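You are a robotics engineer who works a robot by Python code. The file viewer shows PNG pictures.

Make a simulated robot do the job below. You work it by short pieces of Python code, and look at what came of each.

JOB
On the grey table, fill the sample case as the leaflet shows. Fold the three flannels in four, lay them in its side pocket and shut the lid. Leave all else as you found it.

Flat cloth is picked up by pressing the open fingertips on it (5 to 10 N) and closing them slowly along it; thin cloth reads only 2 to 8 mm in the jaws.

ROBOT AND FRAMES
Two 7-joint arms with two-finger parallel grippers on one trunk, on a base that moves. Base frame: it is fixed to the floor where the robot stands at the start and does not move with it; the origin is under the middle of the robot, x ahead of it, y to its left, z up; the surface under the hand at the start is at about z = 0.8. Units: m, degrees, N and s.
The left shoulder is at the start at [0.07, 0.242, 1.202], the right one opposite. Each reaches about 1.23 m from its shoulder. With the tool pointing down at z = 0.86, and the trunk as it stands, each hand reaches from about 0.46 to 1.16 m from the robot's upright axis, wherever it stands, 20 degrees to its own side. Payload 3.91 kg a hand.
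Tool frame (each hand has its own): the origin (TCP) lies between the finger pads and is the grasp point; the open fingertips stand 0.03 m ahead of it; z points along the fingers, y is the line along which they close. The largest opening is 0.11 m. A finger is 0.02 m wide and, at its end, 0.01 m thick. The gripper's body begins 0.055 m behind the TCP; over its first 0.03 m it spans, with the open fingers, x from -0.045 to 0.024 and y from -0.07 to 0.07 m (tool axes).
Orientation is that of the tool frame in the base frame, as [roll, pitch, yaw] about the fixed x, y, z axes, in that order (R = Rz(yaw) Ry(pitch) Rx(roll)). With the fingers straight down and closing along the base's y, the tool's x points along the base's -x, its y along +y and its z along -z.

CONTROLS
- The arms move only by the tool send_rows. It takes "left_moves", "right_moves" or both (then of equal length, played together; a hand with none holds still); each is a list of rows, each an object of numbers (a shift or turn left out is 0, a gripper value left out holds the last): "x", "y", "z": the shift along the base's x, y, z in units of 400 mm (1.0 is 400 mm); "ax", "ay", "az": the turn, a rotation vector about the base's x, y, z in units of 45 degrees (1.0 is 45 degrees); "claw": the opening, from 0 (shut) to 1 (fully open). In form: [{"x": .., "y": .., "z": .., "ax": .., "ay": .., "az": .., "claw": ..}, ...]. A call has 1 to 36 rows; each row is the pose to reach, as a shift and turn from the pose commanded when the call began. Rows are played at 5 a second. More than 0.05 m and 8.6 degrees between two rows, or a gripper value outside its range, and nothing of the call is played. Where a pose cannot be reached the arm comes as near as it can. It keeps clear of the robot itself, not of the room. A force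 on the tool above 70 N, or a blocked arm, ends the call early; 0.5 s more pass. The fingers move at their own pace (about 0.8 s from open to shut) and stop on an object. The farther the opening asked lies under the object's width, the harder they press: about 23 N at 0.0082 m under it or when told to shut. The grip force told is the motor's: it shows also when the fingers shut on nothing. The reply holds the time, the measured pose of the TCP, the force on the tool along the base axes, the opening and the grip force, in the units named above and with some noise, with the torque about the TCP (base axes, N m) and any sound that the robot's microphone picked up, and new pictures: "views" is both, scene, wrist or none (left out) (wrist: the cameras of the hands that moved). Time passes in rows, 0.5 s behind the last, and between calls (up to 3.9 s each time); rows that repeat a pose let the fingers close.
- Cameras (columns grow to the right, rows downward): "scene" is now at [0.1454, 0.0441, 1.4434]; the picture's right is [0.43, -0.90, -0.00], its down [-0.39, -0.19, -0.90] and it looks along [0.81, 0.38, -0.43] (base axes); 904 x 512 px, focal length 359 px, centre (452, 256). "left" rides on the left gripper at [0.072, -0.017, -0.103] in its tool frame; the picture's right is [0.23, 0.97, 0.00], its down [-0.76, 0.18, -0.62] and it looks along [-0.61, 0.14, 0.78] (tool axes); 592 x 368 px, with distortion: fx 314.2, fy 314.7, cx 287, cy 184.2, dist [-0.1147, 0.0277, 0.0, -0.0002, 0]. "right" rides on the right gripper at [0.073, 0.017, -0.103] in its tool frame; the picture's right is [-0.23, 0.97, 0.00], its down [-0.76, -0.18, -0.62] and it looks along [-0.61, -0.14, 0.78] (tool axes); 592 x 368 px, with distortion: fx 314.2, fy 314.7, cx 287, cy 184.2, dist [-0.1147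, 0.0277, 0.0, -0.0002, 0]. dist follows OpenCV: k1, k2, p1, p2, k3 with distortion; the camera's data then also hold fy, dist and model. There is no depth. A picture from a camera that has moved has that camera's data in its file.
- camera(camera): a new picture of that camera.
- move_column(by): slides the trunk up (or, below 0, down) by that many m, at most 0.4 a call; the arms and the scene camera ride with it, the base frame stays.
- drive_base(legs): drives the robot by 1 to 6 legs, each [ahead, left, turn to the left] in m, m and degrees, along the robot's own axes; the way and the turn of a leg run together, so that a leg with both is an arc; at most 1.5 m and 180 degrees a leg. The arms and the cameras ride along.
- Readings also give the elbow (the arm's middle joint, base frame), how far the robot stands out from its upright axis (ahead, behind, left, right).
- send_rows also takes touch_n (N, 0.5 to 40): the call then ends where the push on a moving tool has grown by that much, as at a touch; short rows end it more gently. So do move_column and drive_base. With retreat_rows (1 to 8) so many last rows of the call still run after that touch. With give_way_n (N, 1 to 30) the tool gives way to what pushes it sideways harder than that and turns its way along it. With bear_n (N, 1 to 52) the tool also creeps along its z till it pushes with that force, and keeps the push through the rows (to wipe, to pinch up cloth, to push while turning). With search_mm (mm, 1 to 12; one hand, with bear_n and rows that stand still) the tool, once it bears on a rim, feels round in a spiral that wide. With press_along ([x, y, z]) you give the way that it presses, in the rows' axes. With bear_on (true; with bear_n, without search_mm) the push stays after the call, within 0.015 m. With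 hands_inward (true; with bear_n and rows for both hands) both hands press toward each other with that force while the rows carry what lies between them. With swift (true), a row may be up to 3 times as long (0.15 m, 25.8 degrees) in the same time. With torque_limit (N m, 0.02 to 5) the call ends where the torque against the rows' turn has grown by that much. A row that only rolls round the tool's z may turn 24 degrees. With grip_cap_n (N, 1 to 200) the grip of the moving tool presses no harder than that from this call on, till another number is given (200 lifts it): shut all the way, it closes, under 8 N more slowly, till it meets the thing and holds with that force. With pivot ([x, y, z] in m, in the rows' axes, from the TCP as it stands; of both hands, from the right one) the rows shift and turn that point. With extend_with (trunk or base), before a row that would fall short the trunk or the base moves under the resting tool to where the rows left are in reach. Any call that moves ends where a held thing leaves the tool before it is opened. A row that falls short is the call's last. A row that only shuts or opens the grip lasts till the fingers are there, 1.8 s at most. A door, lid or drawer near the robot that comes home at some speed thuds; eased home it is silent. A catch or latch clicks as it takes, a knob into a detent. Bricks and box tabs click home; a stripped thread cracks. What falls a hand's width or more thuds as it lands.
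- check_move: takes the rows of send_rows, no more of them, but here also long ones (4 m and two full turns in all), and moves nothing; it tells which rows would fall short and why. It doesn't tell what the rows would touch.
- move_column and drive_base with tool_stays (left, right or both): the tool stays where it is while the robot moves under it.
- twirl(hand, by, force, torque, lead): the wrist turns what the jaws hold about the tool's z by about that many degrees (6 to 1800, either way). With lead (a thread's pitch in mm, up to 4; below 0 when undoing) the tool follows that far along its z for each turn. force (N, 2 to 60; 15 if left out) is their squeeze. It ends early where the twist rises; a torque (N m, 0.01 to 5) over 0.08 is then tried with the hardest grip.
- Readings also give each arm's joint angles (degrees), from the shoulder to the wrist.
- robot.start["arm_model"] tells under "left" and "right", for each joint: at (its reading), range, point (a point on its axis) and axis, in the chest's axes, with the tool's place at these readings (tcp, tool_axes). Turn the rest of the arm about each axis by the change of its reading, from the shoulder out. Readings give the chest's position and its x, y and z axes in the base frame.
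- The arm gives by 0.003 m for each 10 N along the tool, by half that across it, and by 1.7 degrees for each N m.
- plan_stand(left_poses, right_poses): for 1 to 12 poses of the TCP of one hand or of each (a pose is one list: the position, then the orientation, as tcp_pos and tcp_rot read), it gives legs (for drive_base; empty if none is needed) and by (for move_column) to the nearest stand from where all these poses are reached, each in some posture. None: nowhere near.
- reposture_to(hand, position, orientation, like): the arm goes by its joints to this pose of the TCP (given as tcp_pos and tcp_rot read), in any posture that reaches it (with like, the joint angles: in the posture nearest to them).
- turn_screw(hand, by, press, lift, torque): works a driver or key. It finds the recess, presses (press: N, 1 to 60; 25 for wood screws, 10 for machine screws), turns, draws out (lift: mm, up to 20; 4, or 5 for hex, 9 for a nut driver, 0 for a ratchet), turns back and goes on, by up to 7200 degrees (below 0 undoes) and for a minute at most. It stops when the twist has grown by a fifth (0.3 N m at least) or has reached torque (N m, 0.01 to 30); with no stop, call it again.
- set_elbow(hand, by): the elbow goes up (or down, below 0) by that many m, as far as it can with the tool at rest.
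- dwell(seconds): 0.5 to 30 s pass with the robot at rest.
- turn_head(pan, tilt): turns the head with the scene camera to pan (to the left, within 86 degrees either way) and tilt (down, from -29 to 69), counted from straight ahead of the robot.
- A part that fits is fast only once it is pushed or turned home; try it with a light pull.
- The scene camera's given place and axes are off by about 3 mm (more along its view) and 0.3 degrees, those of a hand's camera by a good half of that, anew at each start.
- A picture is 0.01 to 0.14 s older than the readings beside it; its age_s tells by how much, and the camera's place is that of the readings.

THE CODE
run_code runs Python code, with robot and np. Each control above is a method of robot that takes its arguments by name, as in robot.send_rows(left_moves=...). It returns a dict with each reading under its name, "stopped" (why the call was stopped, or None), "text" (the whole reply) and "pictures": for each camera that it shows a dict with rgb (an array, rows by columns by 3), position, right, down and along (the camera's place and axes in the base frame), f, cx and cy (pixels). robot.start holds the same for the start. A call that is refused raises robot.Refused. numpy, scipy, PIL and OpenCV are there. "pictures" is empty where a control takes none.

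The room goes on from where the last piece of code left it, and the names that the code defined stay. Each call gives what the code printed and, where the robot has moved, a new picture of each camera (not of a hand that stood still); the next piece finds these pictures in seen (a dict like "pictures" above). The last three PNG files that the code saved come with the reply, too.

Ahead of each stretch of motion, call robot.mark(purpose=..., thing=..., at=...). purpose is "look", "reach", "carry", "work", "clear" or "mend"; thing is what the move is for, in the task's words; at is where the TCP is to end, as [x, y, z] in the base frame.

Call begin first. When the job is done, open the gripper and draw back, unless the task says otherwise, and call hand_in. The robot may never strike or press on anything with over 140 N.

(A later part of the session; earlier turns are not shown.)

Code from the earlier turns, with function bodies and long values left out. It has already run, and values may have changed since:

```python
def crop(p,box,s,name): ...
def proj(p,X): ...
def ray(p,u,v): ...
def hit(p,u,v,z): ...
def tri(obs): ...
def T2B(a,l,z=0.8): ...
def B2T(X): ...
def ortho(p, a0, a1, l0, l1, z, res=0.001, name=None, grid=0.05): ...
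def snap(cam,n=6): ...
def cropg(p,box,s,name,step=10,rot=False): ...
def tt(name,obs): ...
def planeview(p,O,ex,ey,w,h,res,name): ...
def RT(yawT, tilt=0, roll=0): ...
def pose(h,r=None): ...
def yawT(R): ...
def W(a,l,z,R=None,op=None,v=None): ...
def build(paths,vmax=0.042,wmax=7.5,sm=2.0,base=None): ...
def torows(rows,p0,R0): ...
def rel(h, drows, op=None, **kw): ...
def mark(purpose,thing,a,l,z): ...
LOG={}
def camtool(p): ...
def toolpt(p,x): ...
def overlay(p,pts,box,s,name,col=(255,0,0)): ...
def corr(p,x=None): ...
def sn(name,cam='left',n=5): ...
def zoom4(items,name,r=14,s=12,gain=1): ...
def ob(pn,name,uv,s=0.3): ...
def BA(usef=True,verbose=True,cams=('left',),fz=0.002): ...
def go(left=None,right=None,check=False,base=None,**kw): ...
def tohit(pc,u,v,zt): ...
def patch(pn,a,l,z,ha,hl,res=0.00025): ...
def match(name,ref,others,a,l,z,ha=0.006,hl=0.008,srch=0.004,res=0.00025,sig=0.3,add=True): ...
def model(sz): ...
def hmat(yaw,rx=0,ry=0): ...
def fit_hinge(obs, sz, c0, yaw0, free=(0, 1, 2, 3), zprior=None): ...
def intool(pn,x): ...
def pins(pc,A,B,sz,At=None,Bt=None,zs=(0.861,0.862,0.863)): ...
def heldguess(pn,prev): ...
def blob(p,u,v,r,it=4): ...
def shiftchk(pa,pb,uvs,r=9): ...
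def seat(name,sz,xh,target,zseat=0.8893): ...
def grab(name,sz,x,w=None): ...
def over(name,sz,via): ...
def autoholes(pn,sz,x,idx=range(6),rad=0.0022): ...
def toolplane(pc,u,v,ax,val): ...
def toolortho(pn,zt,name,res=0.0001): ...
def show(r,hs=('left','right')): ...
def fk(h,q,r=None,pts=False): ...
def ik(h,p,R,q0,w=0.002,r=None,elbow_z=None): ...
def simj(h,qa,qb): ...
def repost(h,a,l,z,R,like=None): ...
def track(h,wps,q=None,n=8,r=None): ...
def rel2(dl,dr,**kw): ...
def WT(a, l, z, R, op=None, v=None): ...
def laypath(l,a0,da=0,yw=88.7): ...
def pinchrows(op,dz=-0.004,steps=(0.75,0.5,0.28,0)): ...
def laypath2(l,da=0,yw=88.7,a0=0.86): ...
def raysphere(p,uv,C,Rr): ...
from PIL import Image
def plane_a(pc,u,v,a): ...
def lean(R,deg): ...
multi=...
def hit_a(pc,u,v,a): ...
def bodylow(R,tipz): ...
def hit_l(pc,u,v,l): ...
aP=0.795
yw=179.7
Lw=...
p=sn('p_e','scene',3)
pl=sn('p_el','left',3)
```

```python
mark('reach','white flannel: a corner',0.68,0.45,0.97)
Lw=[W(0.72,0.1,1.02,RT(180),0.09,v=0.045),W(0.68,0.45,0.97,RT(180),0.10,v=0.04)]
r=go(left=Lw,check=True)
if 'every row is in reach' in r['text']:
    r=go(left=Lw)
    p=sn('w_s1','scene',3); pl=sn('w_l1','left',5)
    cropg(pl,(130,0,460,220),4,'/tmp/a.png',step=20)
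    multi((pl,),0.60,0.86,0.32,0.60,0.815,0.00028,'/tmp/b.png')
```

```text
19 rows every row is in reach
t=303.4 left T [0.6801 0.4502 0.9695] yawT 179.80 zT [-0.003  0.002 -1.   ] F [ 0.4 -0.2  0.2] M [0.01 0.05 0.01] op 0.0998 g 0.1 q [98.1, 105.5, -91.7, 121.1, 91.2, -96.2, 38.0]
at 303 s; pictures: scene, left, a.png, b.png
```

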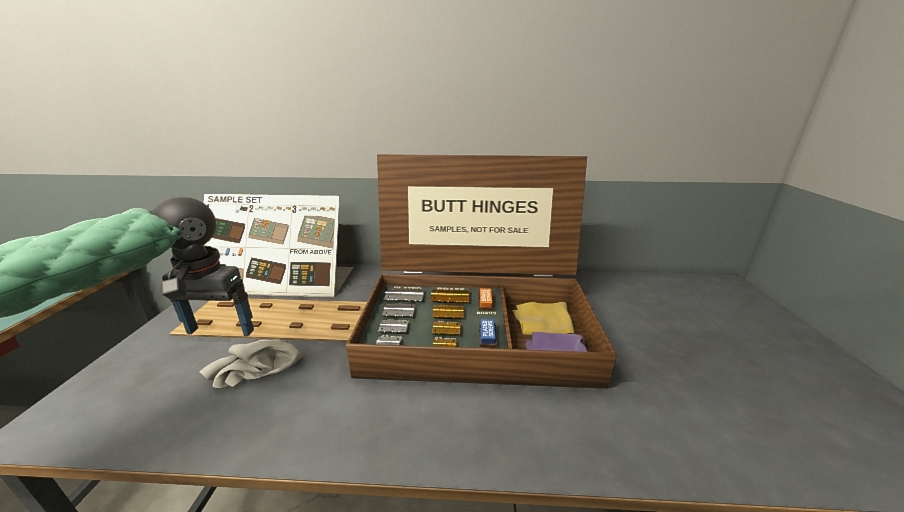

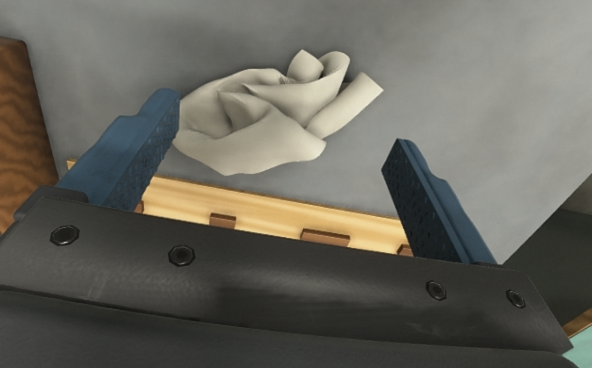

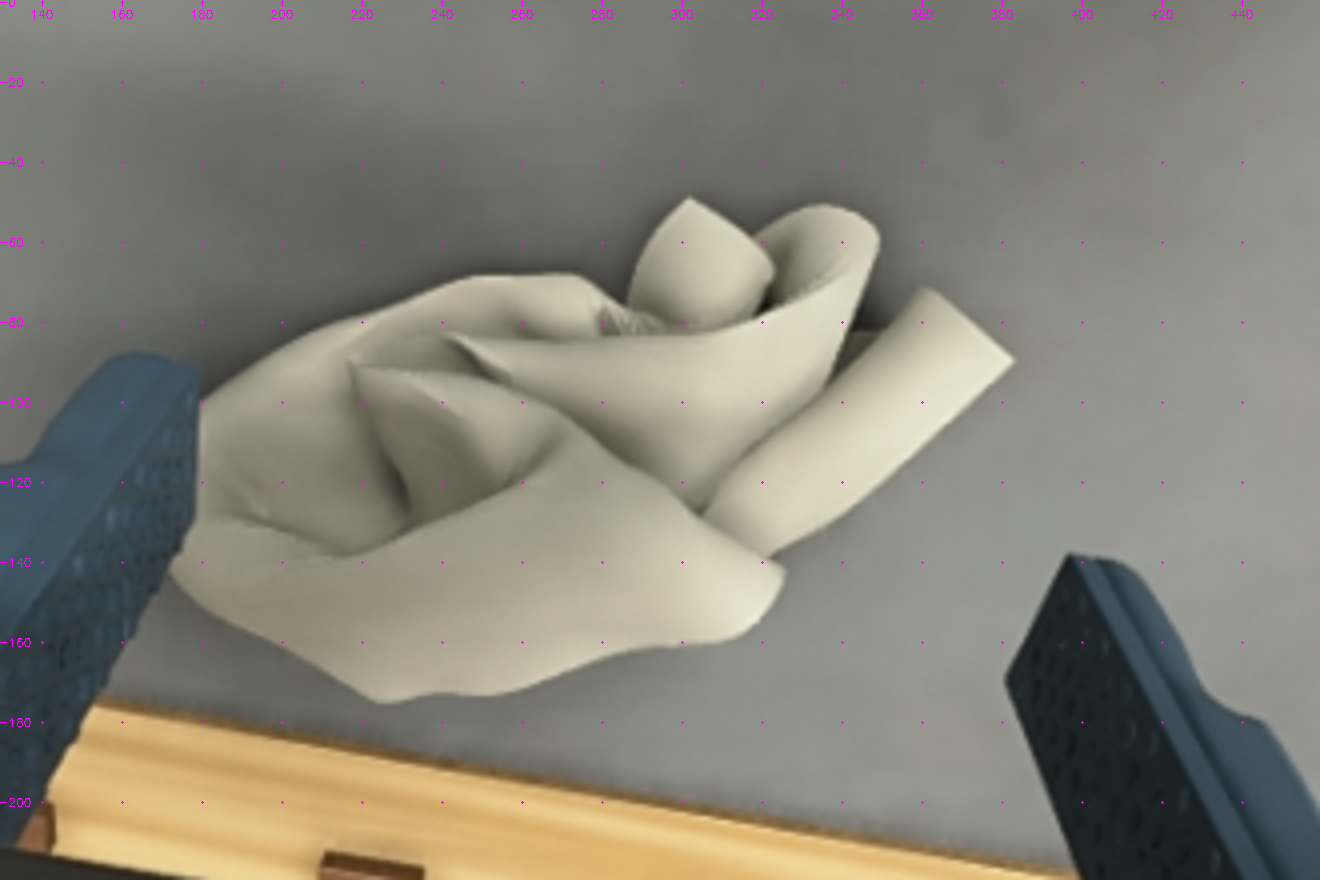

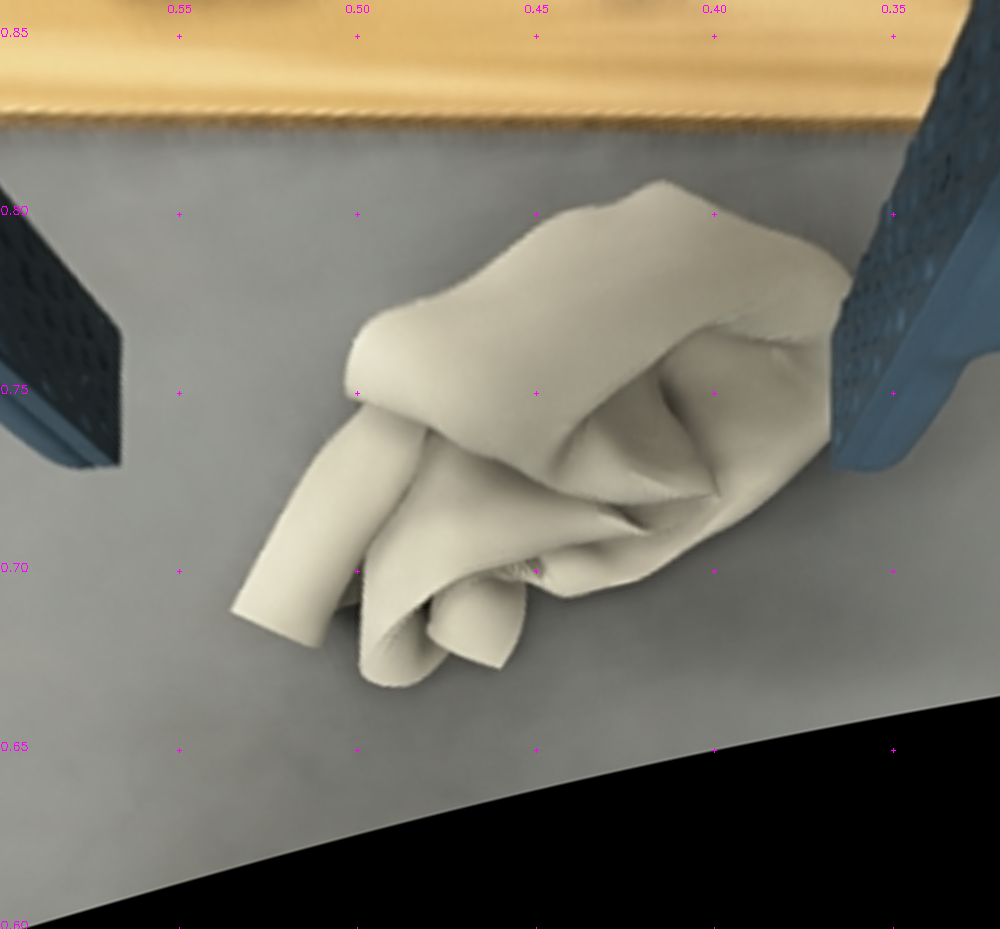

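```python
ps=sn('w_s1','scene',8)
cropg(ps,(190,325,320,400),10,'/tmp/a.png',step=10)
pl=LOG['w_l1']
im=pl['rgb'].astype(float); g=np.clip((im-60)*1.6,0,255).astype(np.uint8)
cropg(g,(270,35,400,150),9,'/tmp/b.png',step=10)
```

```text
at 303 s; pictures: a.png, b.png
```

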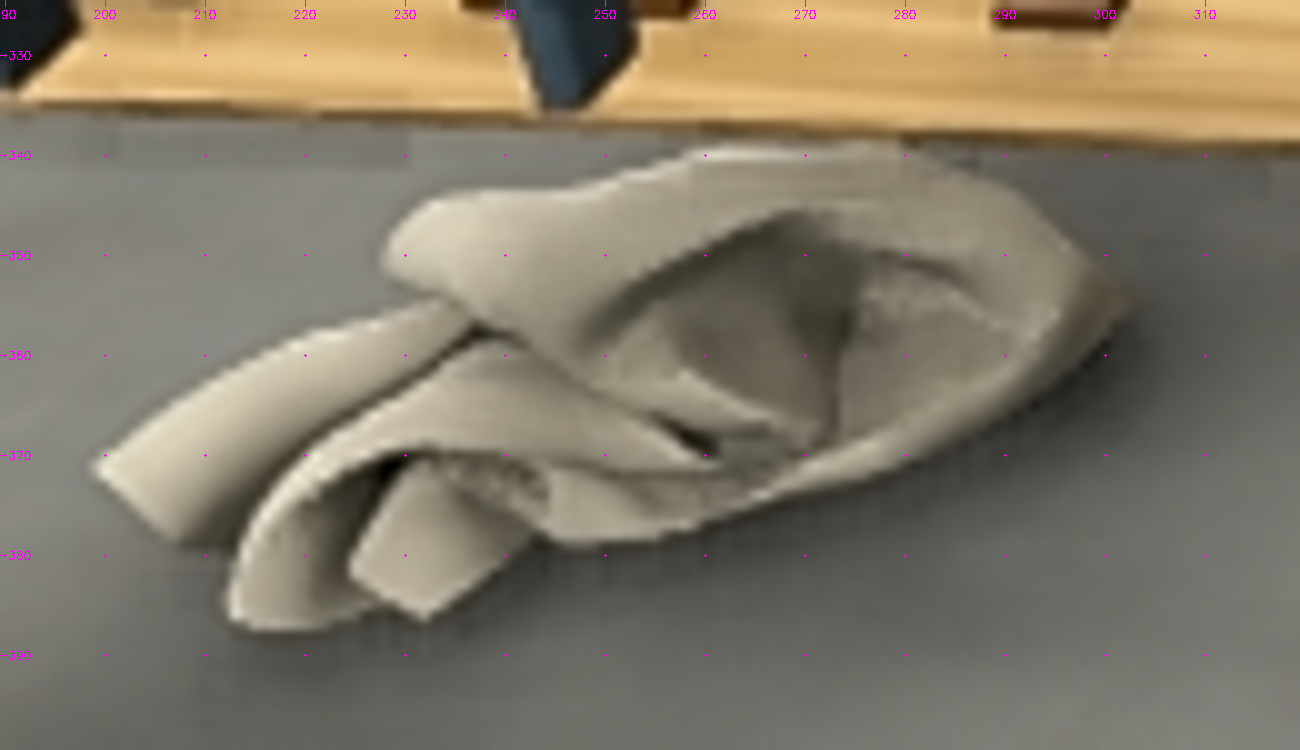

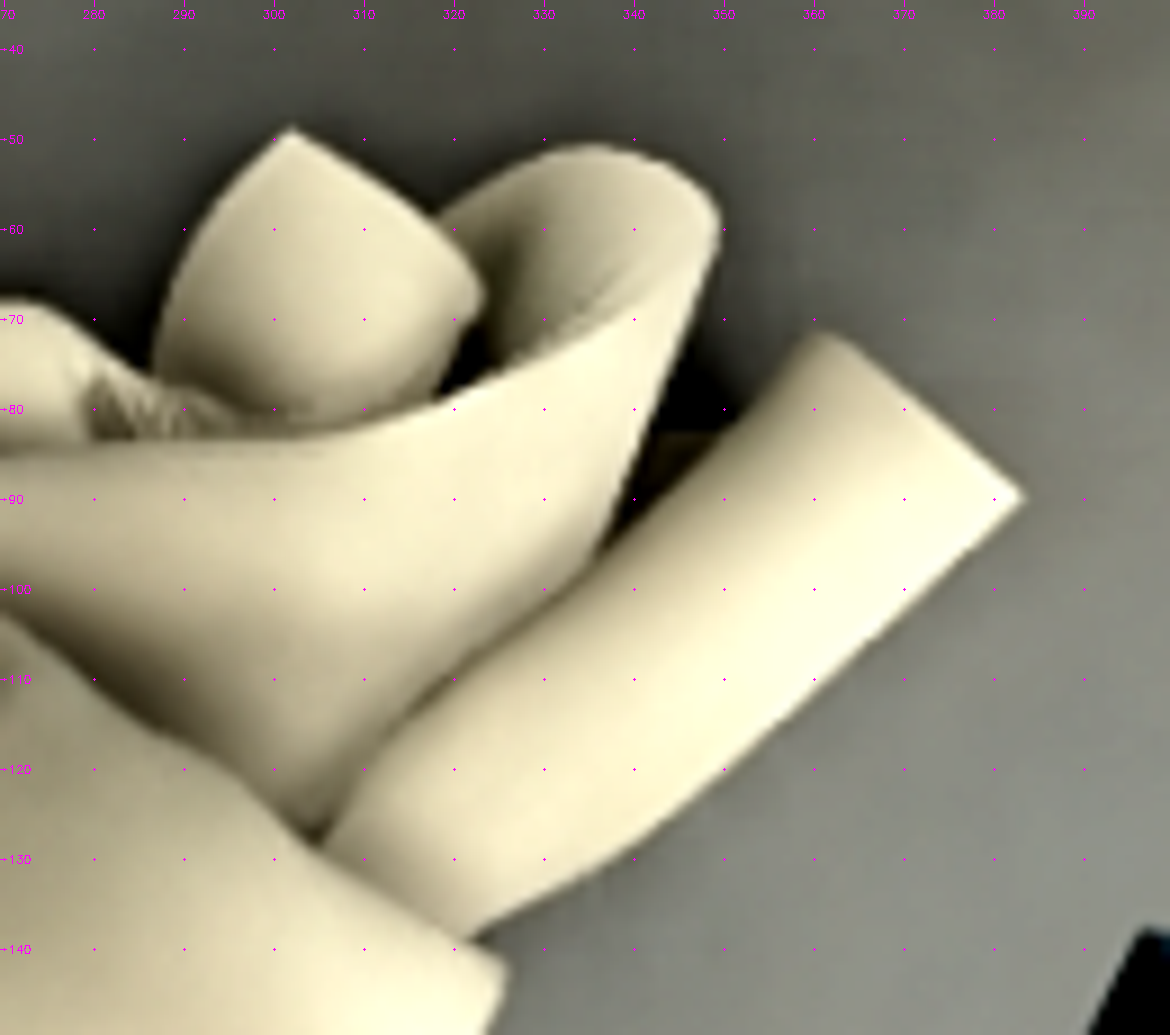

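```python
pcs=corr(LOG['w_s1']); pcl=corr(LOG['w_l1'])
for nm,s,l in [('cornerA',(198.3,371.3),(383.3,89.7)),('A near end',(207.5,379),(361,71.5)),('cornerB',(232,386.7),(302,48.5)),('B left',(224.5,381.5),(323.5,67)),('loop',(212.5,384),(349.5,59)),('tip2',(270,369.5),(217.5,89.5)),('tip1',(262,371),(241,83)),('strip end',(233.5,354.5),(322,138.5))]:
    X,e=tri([(pcs,*s),(pcl,*l)]); print(nm,np.round(B2T(X),4),e)
for k in ('p100_hover','b100_hover','p63_hover','b50_hover','p50_hover','bb_hover'):
    p=LOG[k]; pc=corr(p); uv=proj(pc,T2B(0.69,0.51,0.815)); print(k,np.round(B2T(np.array(p['position'])),3),np.round(uv))
```

```text
cornerA [0.6808 0.5277 0.838 ] [array([ 1. , -0.3]), array([ 2.1, -0.9])]
A near end [0.676  0.5102 0.8226] [array([ 0.7, -0.3]), array([ 1.5, -0.8])]
cornerB [0.6737 0.4619 0.8062] [array([ 0.6, -0.4]), array([ 1.2, -0.9])]
B left [0.6831 0.4824 0.8103] [array([ 0.7, -0.4]), array([ 1.4, -0.9])]
loop [0.6714 0.4999 0.8137] [array([ 0.4, -0.2]), array([ 0.8, -0.4])]
tip2 [0.7173 0.401  0.8165] [array([ 1.1, -1.1]), array([ 2.3, -2.6])]
tip1 [0.7109 0.4179 0.8146] [array([ 0.1, -0. ]), array([ 0.1, -0.1])]
strip end [0.7385 0.4938 0.8317] [array([-0.4,  0.3]), array([-0.8,  0.6])]
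p100_hover [0.863 0.622 1.005] [-3. 88.]
b100_hover [0.949 0.38  1.004] [-1506208. -1760199.]
p63_hover [0.867 0.737 0.989] [ 23. 222.]
b50_hover [0.956 0.438 0.98 ] [-1713.  -764.]
p50_hover [1.014 0.545 0.965] [ 32. 285.]
bb_hover [0.55  0.601 1.034] [39. 19.]
at 303 s; pictures: none, as the robot has not moved
```

```python
RG=RT(150,0,35); zd=B2T(RG.apply([0,0,1])); print(zd)
tip=np.array([0.684,0.511,0.825]); hv=tip-zd*0.06
mark('reach','white flannel: the corner that stands up',*(tip-zd*0.03))
Lw=[WT(*(tip-zd*0.10),RT(156,0,28),0.04,v=0.03),WT(*hv,RG,0.026,v=0.02)]
r=go(left=Lw+[WT(*tip,RG,0.026)],check=True)
if 'every row is in reach' in r['text']:
    r=go(left=Lw)
    pl=sn('w_l2','left',5); ps=sn('w_s2','scene',3)
    cropg(pl,(160,0,440,210),4.5,'/tmp/a.png',step=20)
    print(proj(corr(pl),T2B(0.6808,0.5277,0.838)))
```

```text
[-0.2868 -0.4967 -0.8192]
11 rows every row is in reach
t=305.5 left T [0.7095 0.5553 0.8992] yawT 149.90 zT [-0.286 -0.499 -0.818] F [0.2 0.4 0. ] M [-0.07 -0.01  0.01] op 0.0275 g 0.0 q [100.5, 105.3, -104.3, 95.5, 120.5, -96.0, -16.5]
[299.9423  78.7361]
at 306 s; pictures: scene, left, a.png
```

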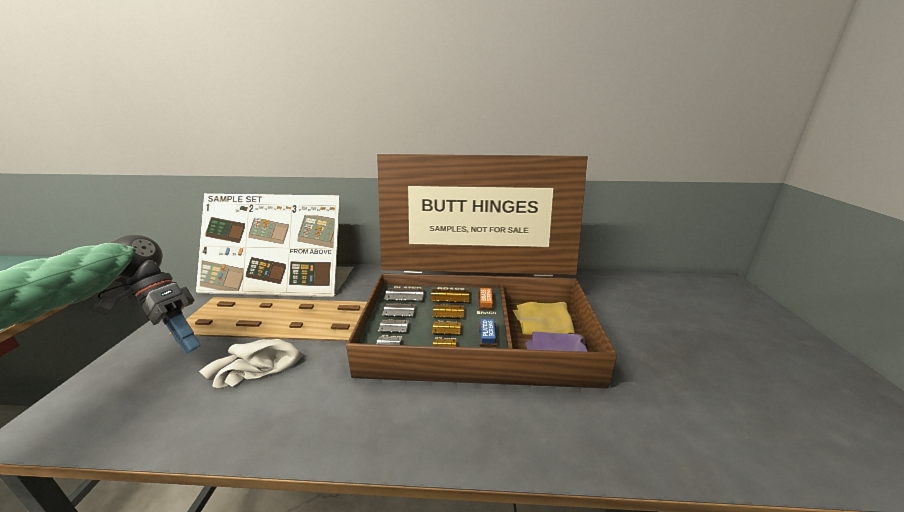

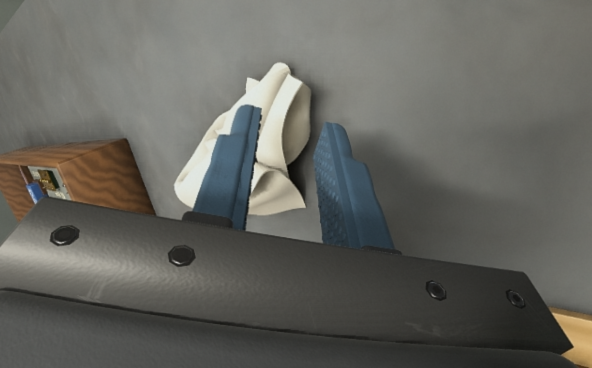

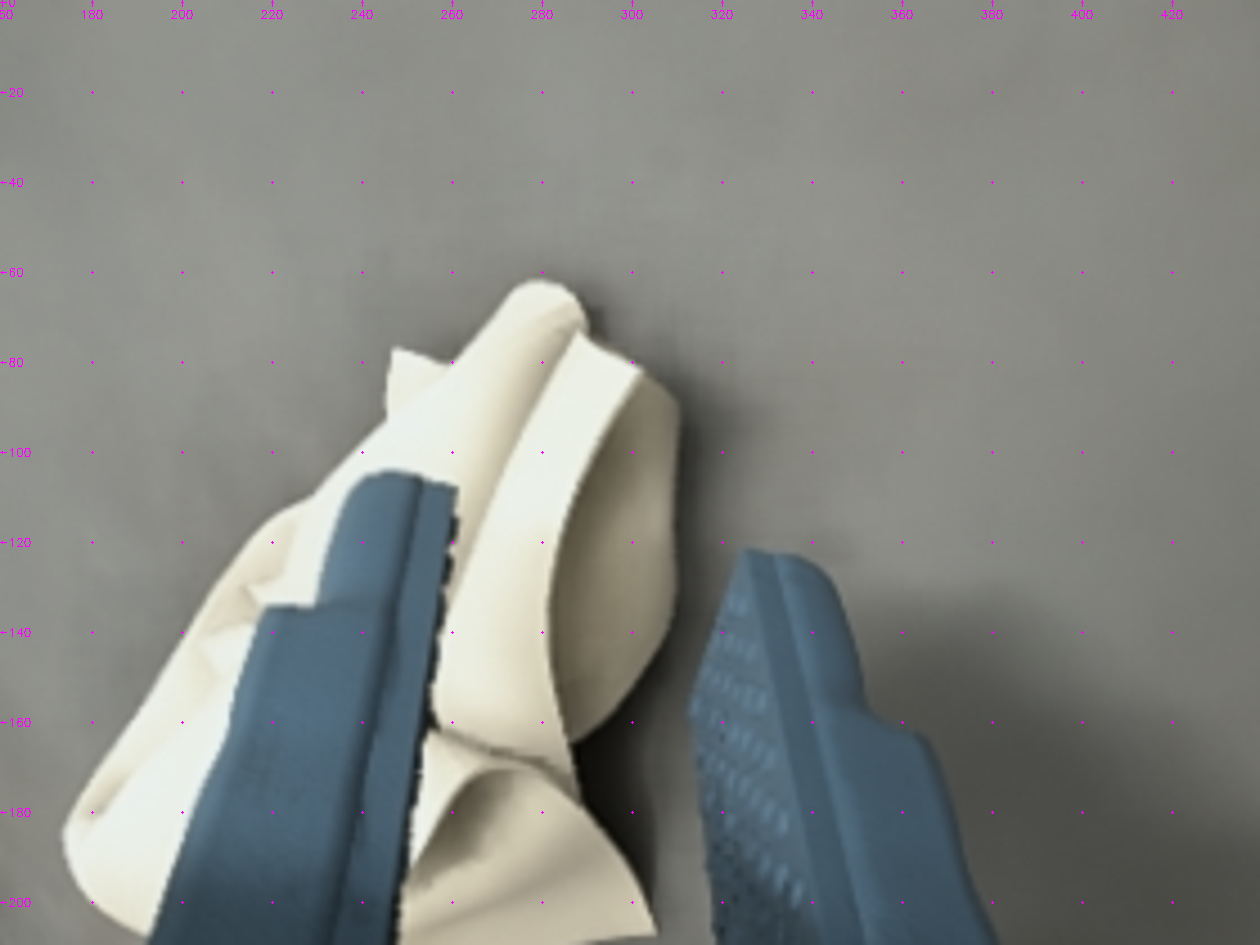

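```python
p1=corr(LOG['w_l1']); p2=corr(LOG['w_l2'])
X,e=tri([(p1,383.3,89.7),(p2,302.3,82)]); print('A',np.round(B2T(X),4),e); XA=X
X,e=tri([(p1,302,48.5),(p2,246.7,76.8)]); print('B',np.round(B2T(X),4),e)
X,e=tri([(p1,361,71.5),(p2,288,73)]); print('near end',np.round(B2T(X),4),e)
def curve_match(pa,pts,pb,poly):
    poly=np.array(poly,float); dense=np.concatenate([np.linspace(poly[i],poly[i+1],30) for i in range(len(poly)-1)])
    out=[]
    for u,v in pts:
        best=None
        for q in dense:
            X,e=tri([(pa,u,v),(pb,*q)]); s=np.abs(np.array(e)).sum()
            if best is None or s<best[0]: best=(s,X,q)
        out.append(best[1]); print((u,v),np.round(B2T(best[1]),4),np.round(best[2]),round(best[0],1))
    return out
E=curve_match(p1,[(370,101),(360,111),(350,120),(340,127.5),(330,133.5)],p2,[(302.3,82),(295,92),(288,106),(283,122),(281.5,138),(283,153),(286,164),(288.5,178)])
for uv in [(310.5,90),(309,110),(310,133)]:
    for z in (0.805,0.812): print(uv,z,np.round(B2T(hit(p2,*uv,z)),4))
# in the tool frame of the planned grasp
def intool(Xb,tipT,R): return np.round(R.inv().apply(Xb-T2B(*tipT)),4)
print(intool(XA,tip,RG)); [print(intool(x,tip,RG)) for x in E]
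print(intool(X,tip,RG))
```

```text
A [0.6828 0.5273 0.8356] [array([-0.1,  0.2]), array([ 0. , -0.3])]
B [0.6746 0.461  0.8071] [array([-0.1,  0.1]), array([ 0. , -0.2])]
near end [0.6771 0.5094 0.8222] [array([-0.1,  0.1]), array([ 0. , -0.2])]
(370, 101) [0.6925 0.5192 0.8396] [290. 102.] 0.2
(360, 111) [0.7016 0.5138 0.8416] [284. 119.] 0.0
(350, 120) [0.7113 0.509  0.8407] [282. 134.] 0.2
(340, 127.5) [0.7212 0.5044 0.8373] [282. 148.] 0.2
(330, 133.5) [0.7315 0.4996 0.8315] [285. 160.] 0.0
(310.5, 90) 0.805 [0.6913 0.5126 0.805 ]
(310.5, 90) 0.812 [0.6906 0.517  0.812 ]
(309, 110) 0.805 [0.7046 0.5085 0.805 ]
(309, 110) 0.812 [0.7034 0.513  0.812 ]
(310, 133) 0.805 [0.721  0.5059 0.805 ]
(310, 133) 0.812 [0.7191 0.5105 0.812 ]
[ 0.0092  0.005  -0.0164]
[-0.0033  0.0009 -0.0184]
[-0.0139 -0.0003 -0.02  ]
[-0.0246  0.0007 -0.0197]
[-0.0355  0.0035 -0.0174]
[-0.0469  0.0076 -0.0133]
[ 0.0052 -0.0024  0.0051]
at 306 s; pictures: none, as the robot has not moved
```

```python
tip2=tip+B2T(RG.apply([-0.001,0.0,-0.003])); print(tip2)
r=go(left=[WT(*(tip2-zd*0.025),RG,0.026,v=0.02),WT(*tip2,RG,0.026,v=0.008)])
pl=sn('w_l3','left',2); cropg(pl,(180,20,420,220),5,'/tmp/a.png',step=20)
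r=rel('left',[(0,0,0,0),(0,0,0,0)])
pl=sn('w_l4','left',2); cropg(pl,(180,20,420,220),5,'/tmp/b.png',step=20)
```

```text
[0.6857 0.512  0.8275]
t=307.4 left T [0.6946 0.5267 0.8521] yawT 150.00 zT [-0.285 -0.499 -0.818] F [ 0.4  0.4 -0.3] M [-0.1   0.03  0.  ] op 0.0275 g 0.1 q [97.9, 105.5, -107.6, 99.1, 120.3, -89.2, -16.5]
t=308.1 left T [0.6945 0.5272 0.8522] yawT 150.00 zT [-0.286 -0.499 -0.818] F [0.1 0.1 0. ] M [-0.04 -0.    0.01] op 0.002 g 23.2 q [97.8, 105.5, -107.6, 99.0, 120.4, -89.3, -16.6]
at 308 s; pictures: scene, left, a.png, b.png
```

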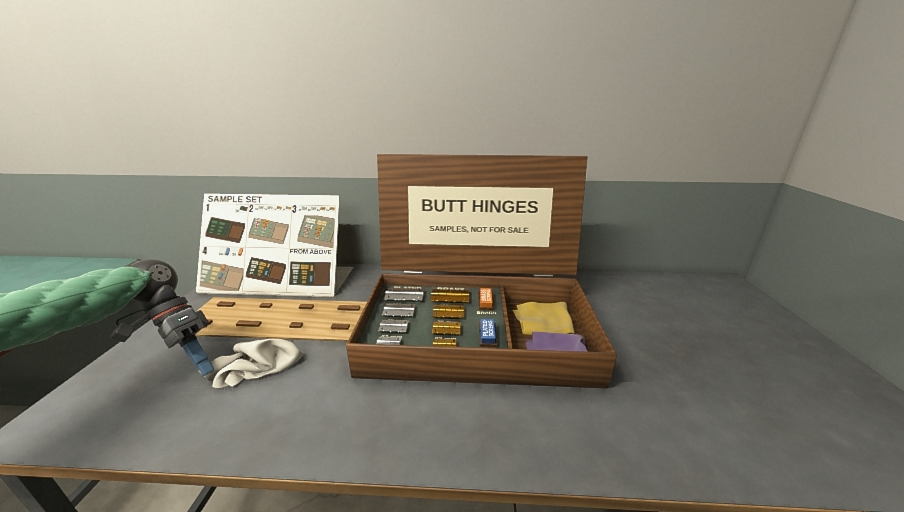

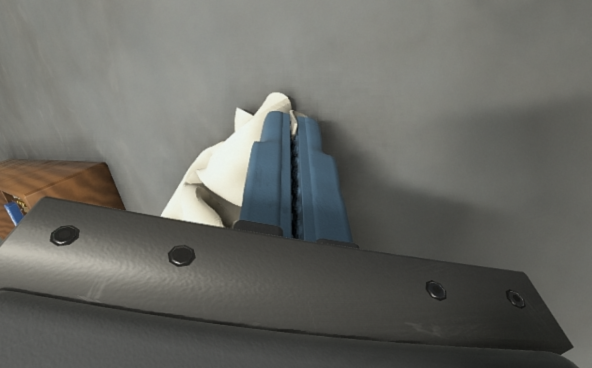

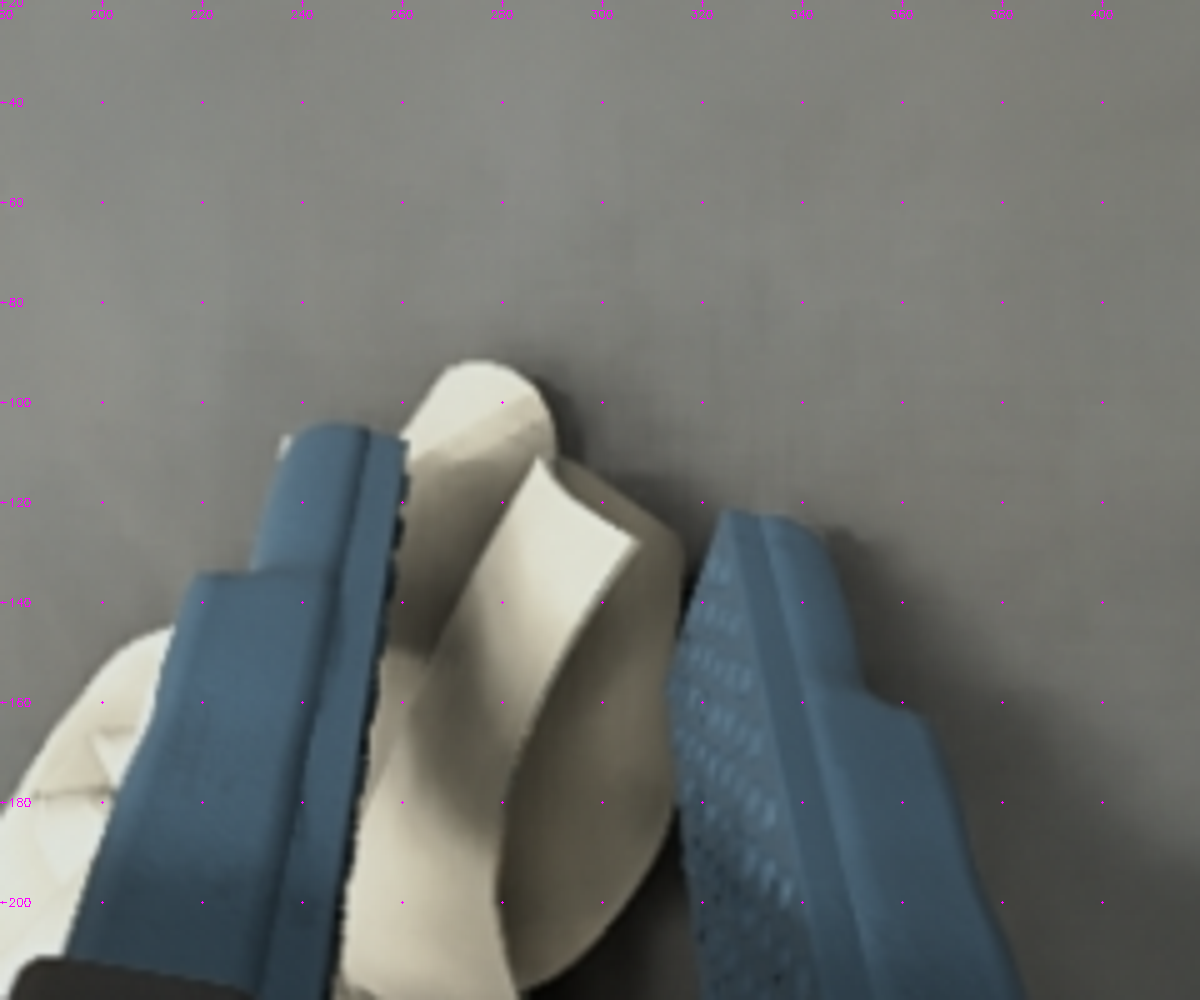

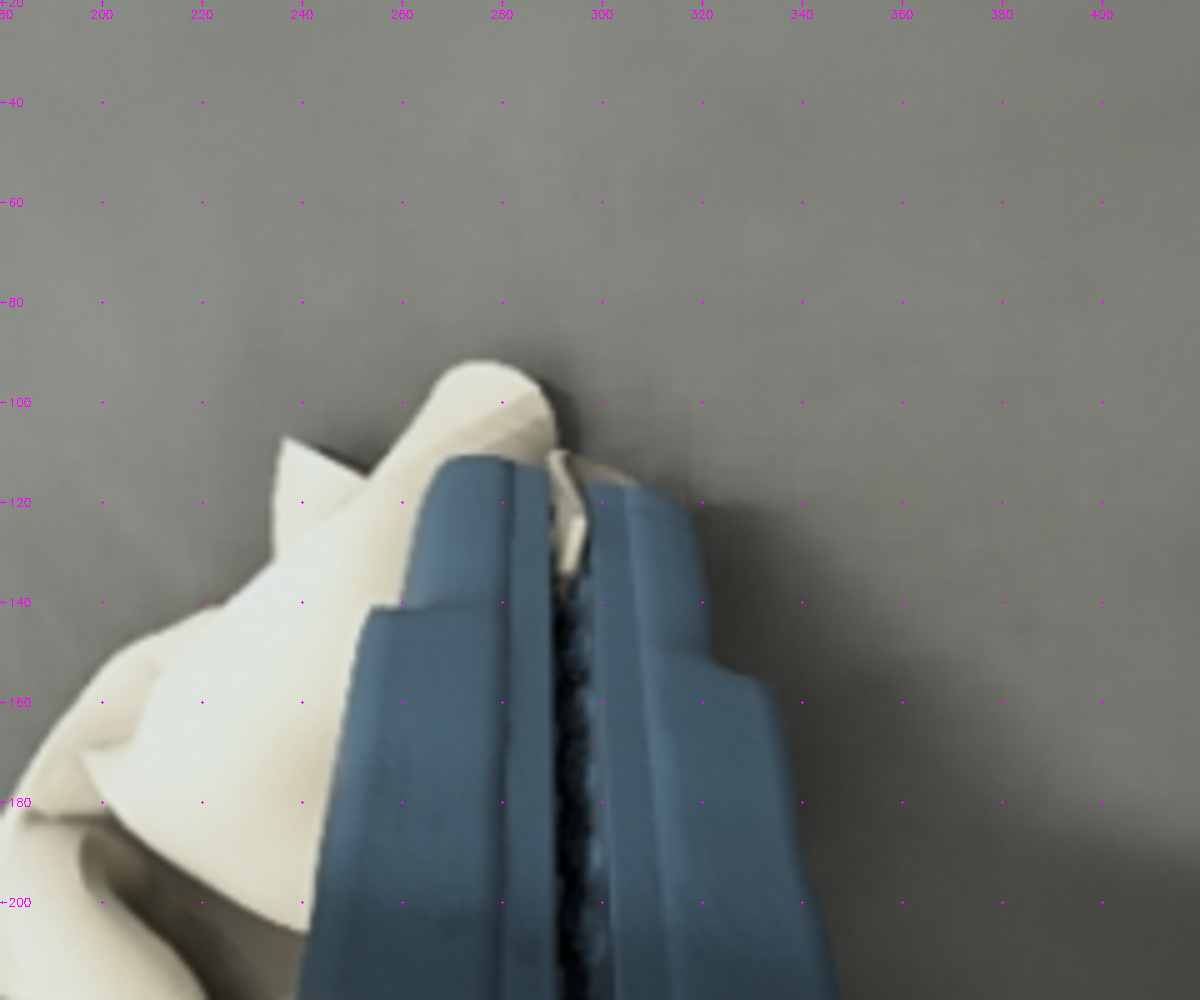

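```python
for k in ('p_r10','p_r11','p_r12','p_r13'):
    P,R=LOG[k]['pose']; print(k,np.round(B2T(P),3),'z',np.round(B2T(R.apply([0,0,1])),2),'y',np.round(B2T(R.apply([0,1,0])),2))
Lw1=[WT(0.69,0.515,0.88,RT(148,0,28),v=0.018),WT(0.68,0.48,1.02,RT(138,0,12),v=0.028),WT(0.655,0.42,1.19,RT(125),v=0.028)]
Lw2=[WT(0.62,0.2,1.21,RT(115),v=0.035),WT(0.615,-0.2,1.205,RT(97),v=0.04),WT(0.62,-0.35,1.20,RT(90),v=0.018)]
r=go(left=Lw1+Lw2,check=True)
Rw2=[W(0.57,-0.68,1.045,RT(90,15),0.06),W(0.61,-0.57,1.02,RT(90,58),0.06),W(0.62,-0.535,1.0,RT(90,70),0.06)]
r=go(right=Rw2,check=True)
Image.fromarray(np.vstack([LOG['p_s10']['rgb'][100:450,500:904],LOG['p_s11']['rgb'][100:450,500:904]])).resize((808,1400)).save('/tmp/a.png')
```

```text
p_r10 [ 0.64  -0.613  1.004] z [ 0.18  0.93 -0.31] y [ 0.98 -0.19 -0.  ]
p_r11 [ 0.631 -0.492  1.007] z [-0.17  0.94 -0.31] y [ 0.98  0.18 -0.  ]
p_r12 [ 0.631 -0.492  1.006] z [-0.17  0.94 -0.31] y [ 0.98  0.18 -0.  ]
p_r13 [ 0.78  -0.641  1.113] z [ 0.    0.37 -0.93] y [1. 0. 0.]
42 rows left hand would fall short: row 17, 18, 19, 20, 21 (row 17: joint 2 at its end (1 is at the shoulder); short by 0.016 m and 1.0 degrees; another posture of the arm reaches the last pose; with extend_with the robot looks for a place from which the rows are in reach)
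12 rows every row is in reach
at 308 s; pictures: scene, a.png
```

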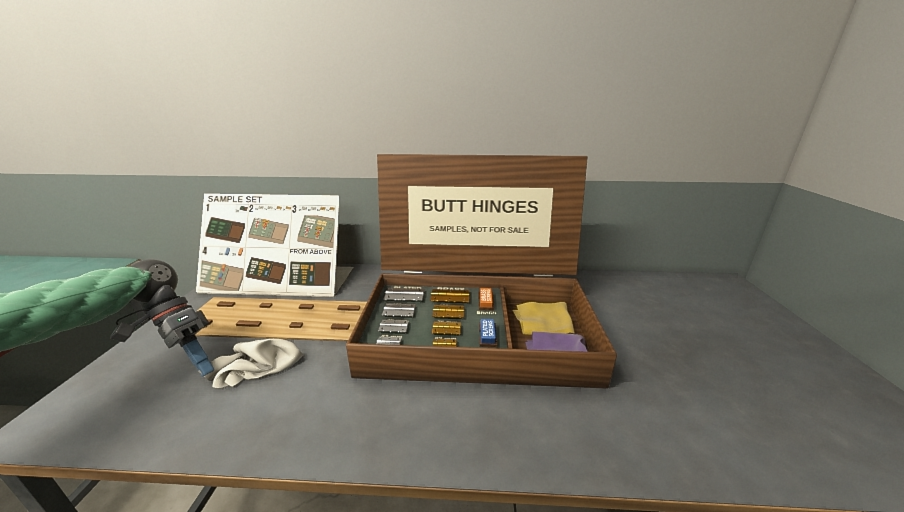

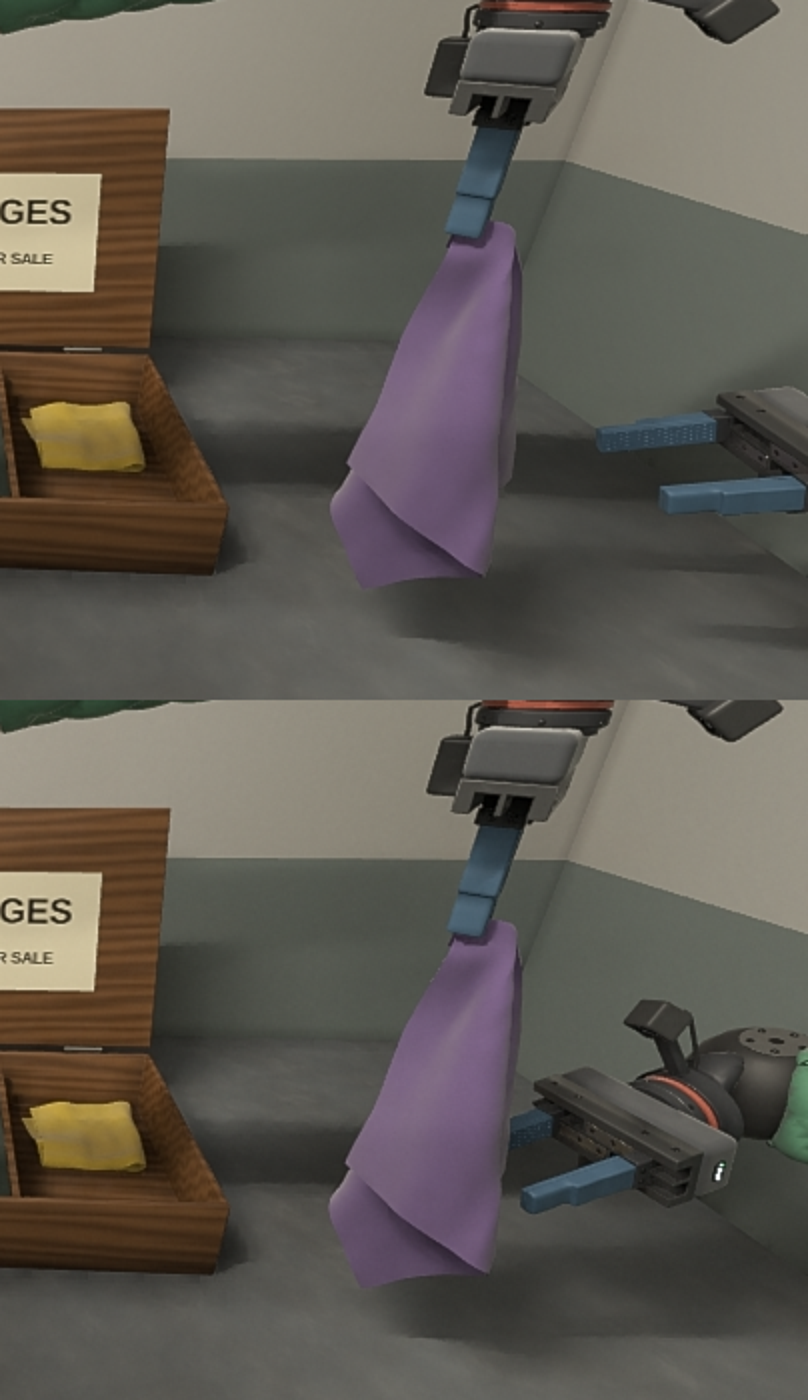

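```python
print([ (j['range']) for j in robot.start['arm_model']['left']['joints']] if isinstance(robot.start['arm_model']['left'],dict) and 'joints' in robot.start['arm_model']['left'] else robot.start['arm_model']['left'])
track('left',Lw1+Lw2)
for nm,L in {'lift':Lw1,
 'a.66':Lw1+[WT(0.66,0.2,1.21,RT(115),v=0.035),WT(0.655,-0.2,1.205,RT(97),v=0.04),WT(0.65,-0.38,1.20,RT(90),v=0.018)],
 'tilt':Lw1[:2]+[WT(0.655,0.42,1.19,lean(RT(125),-20),v=0.028),WT(0.63,0.2,1.21,lean(RT(115),-25),v=0.035),WT(0.625,-0.2,1.205,lean(RT(97),-15),v=0.04),WT(0.63,-0.37,1.20,RT(90),v=0.018)],
 }.items():
    print(nm); go(left=L,check=True)
```

```text
{'at': [-10.79, 113.23, 17.84, 97.76, 113.12, -92.19, 14.11], 'range': [[-66.0, 170.0], [-23.0, 147.0], [-147.0, 147.0], [2.0, 144.0], [-164.0, 164.0], [-115.0, 115.0], [-172.0, 172.0]], 'point': [[0.0599, 0.1518, 0.0018], [0.0599, 0.2385, 0.0021], [0.0713, 0.3873, 0.0655], [0.1346, 0.7302, 0.2175], [0.2969, 0.7244, 0.2408], [0.6256, 0.6416, 0.2587], [0.6265, 0.642, 0.2037]], 'axis': [[0.0, -1.0, -0.0034], [0.9839, 0.0006, -0.179], [-0.0705, -0.9176, -0.3911], [0.1449, 0.3785, -0.9142], [-0.9684, 0.2439, -0.0525], [-0.2437, -0.9698, -0.0107], [-0.0164, -0.0069, 0.9998]], 'slides': [False, False, False, False, False, False, False], 'tcp': [0.6287, 0.6429, 0.0687], 'tool_axes': [[-0.9999, 0.0, -0.0164], [-0.0001, 1.0, 0.0069], [0.0164, 0.0069, -0.9998]]}
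left [0.6975 0.5269 0.9065] yaw 148 [  99.  105. -102.  101.  114.  -94.  -13.] err 0.0 elbowT [0.2607 0.7274 1.1012]
left [0.6842 0.4846 1.0493] yaw 138 [ 103.  104.  -88.  111.  105. -107.   -8.] err 0.0 elbowT [0.2754 0.7243 1.1049]
left [0.655 0.42  1.22 ] yaw 125 [  59.  101.  -29.  115.  109. -114.  -11.] err 0.0 elbowT [0.3087 0.711  1.1956]
left [0.62 0.2  1.24] yaw 115 [  3. 118.  20. 124. 126. -91.  -4.] err 0.0 elbowT [0.3526 0.6218 1.3955]
left [ 0.615 -0.2    1.235] yaw 97 [-55. 146.  81. 107. 121. -92.  11.] err 0.0 elbowT [0.615  0.2994 1.3897]
left [ 0.62 -0.35  1.23] yaw 90 [-65. 146.  89. 107. 112. -73.   7.] err 95.7 elbowT [0.6497 0.2847 1.324 ]
lift
17 rows every row is in reach
a.66
44 rows left hand would fall short: row 17, 18, 19, 20, 21, 22 (row 17: joint 2 at its end (1 is at the shoulder); short by 0.011 m and 1.0 degrees; another posture of the arm reaches the last pose; with extend_with the robot looks for a place from which the rows are in reach)
tilt
43 rows every row is in reach
at 308 s; pictures: scene
```

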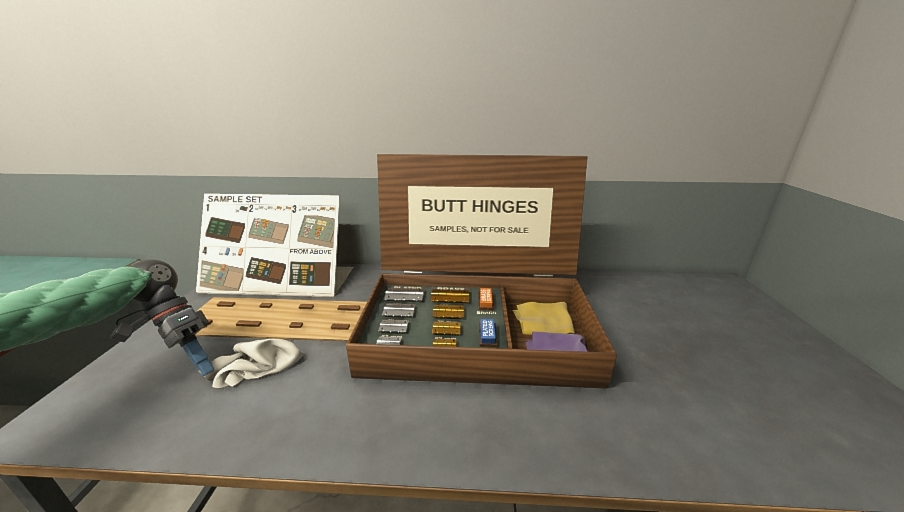

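```python
Lc=[WT(0.69,0.515,0.88,RT(148,0,28),v=0.018),WT(0.685,0.48,1.02,lean(RT(138,0,8),-14),v=0.028),WT(0.665,0.42,1.185,lean(RT(125),-32),v=0.028),
    WT(0.635,0.2,1.20,lean(RT(115),-35),v=0.035),WT(0.625,-0.15,1.20,lean(RT(99),-22),v=0.04),WT(0.63,-0.38,1.195,lean(RT(90),-5),v=0.02)]
track('left',Lc); go(left=Lc,check=True)
```

```text
left [0.6975 0.5269 0.9065] yaw 148 [  99.  105. -102.  101.  114.  -94.  -13.] err 0.0 elbowT [0.2607 0.7274 1.1012]
left [0.6805 0.4831 1.0495] yaw 137 [104. 109. -87. 119.  94. -96. -10.] err 0.0 elbowT [0.231  0.7321 1.0929]
left [0.6491 0.42   1.2104] yaw 121 [ 112.  105.  -74.  129.   86. -100.  -12.] err 0.0 elbowT [0.2644 0.7264 1.0958]
left [0.6178 0.2    1.2246] yaw 111 [ 112.   83.  -73.  139.   86. -105.    9.] err 0.0 elbowT [0.4432 0.6519 1.175 ]
left [ 0.6138 -0.15    1.2278] yaw 98 [ 110.   39.  -79.  119.   94. -108.   21.] err 0.0 elbowT [0.6557 0.3228 1.2847]
left [ 0.6274 -0.38    1.2249] yaw 90 [ 106.   15.  -79.   90.  101. -106.    9.] err 0.0 elbowT [0.6642 0.0986 1.2775]
44 rows every row is in reach
at 308 s; pictures: scene
```

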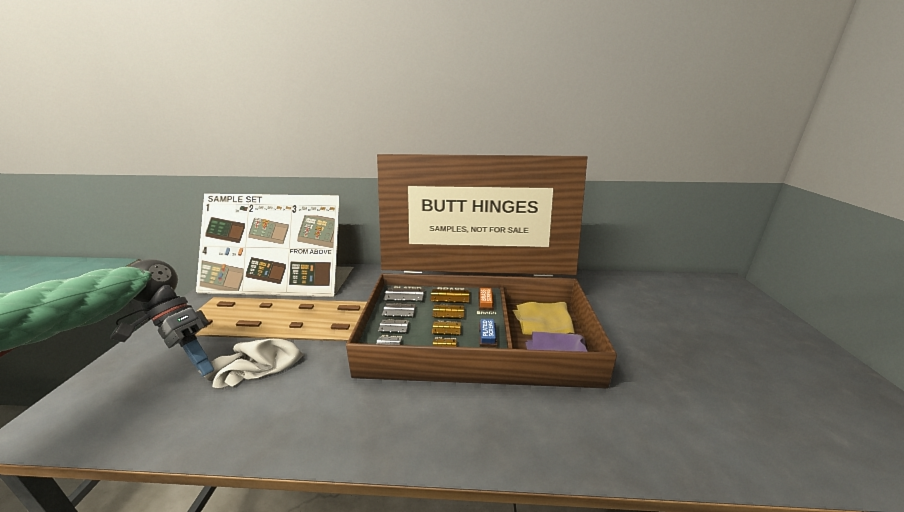

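```python
mark('carry','white flannel to the free side of the table',0.63,-0.38,1.225)
Lc1=[WT(0.69,0.515,0.88,RT(148,0,28),v=0.018),WT(0.685,0.48,1.02,lean(RT(138,0,8),-14),v=0.028),WT(0.67,0.42,1.19,lean(RT(125),-30),v=0.028)]
r=go(left=Lc1)
p=sn('w_s5','scene',1)
cropg(p,(100,120,400,420),3.5,'/tmp/a.png',step=0)
```

```text
t=312.2 left T [0.6546 0.4199 1.2157] yawT 121.20 zT [ 0.498 -0.003 -0.867] F [ 0.2 -0.9  0.3] M [0.08 0.08 0.06] op 0.002 g 23.0 q [113.0, 103.9, -73.2, 128.0, 88.1, -102.8, -12.2]
at 312 s; pictures: scene, left, a.png
```

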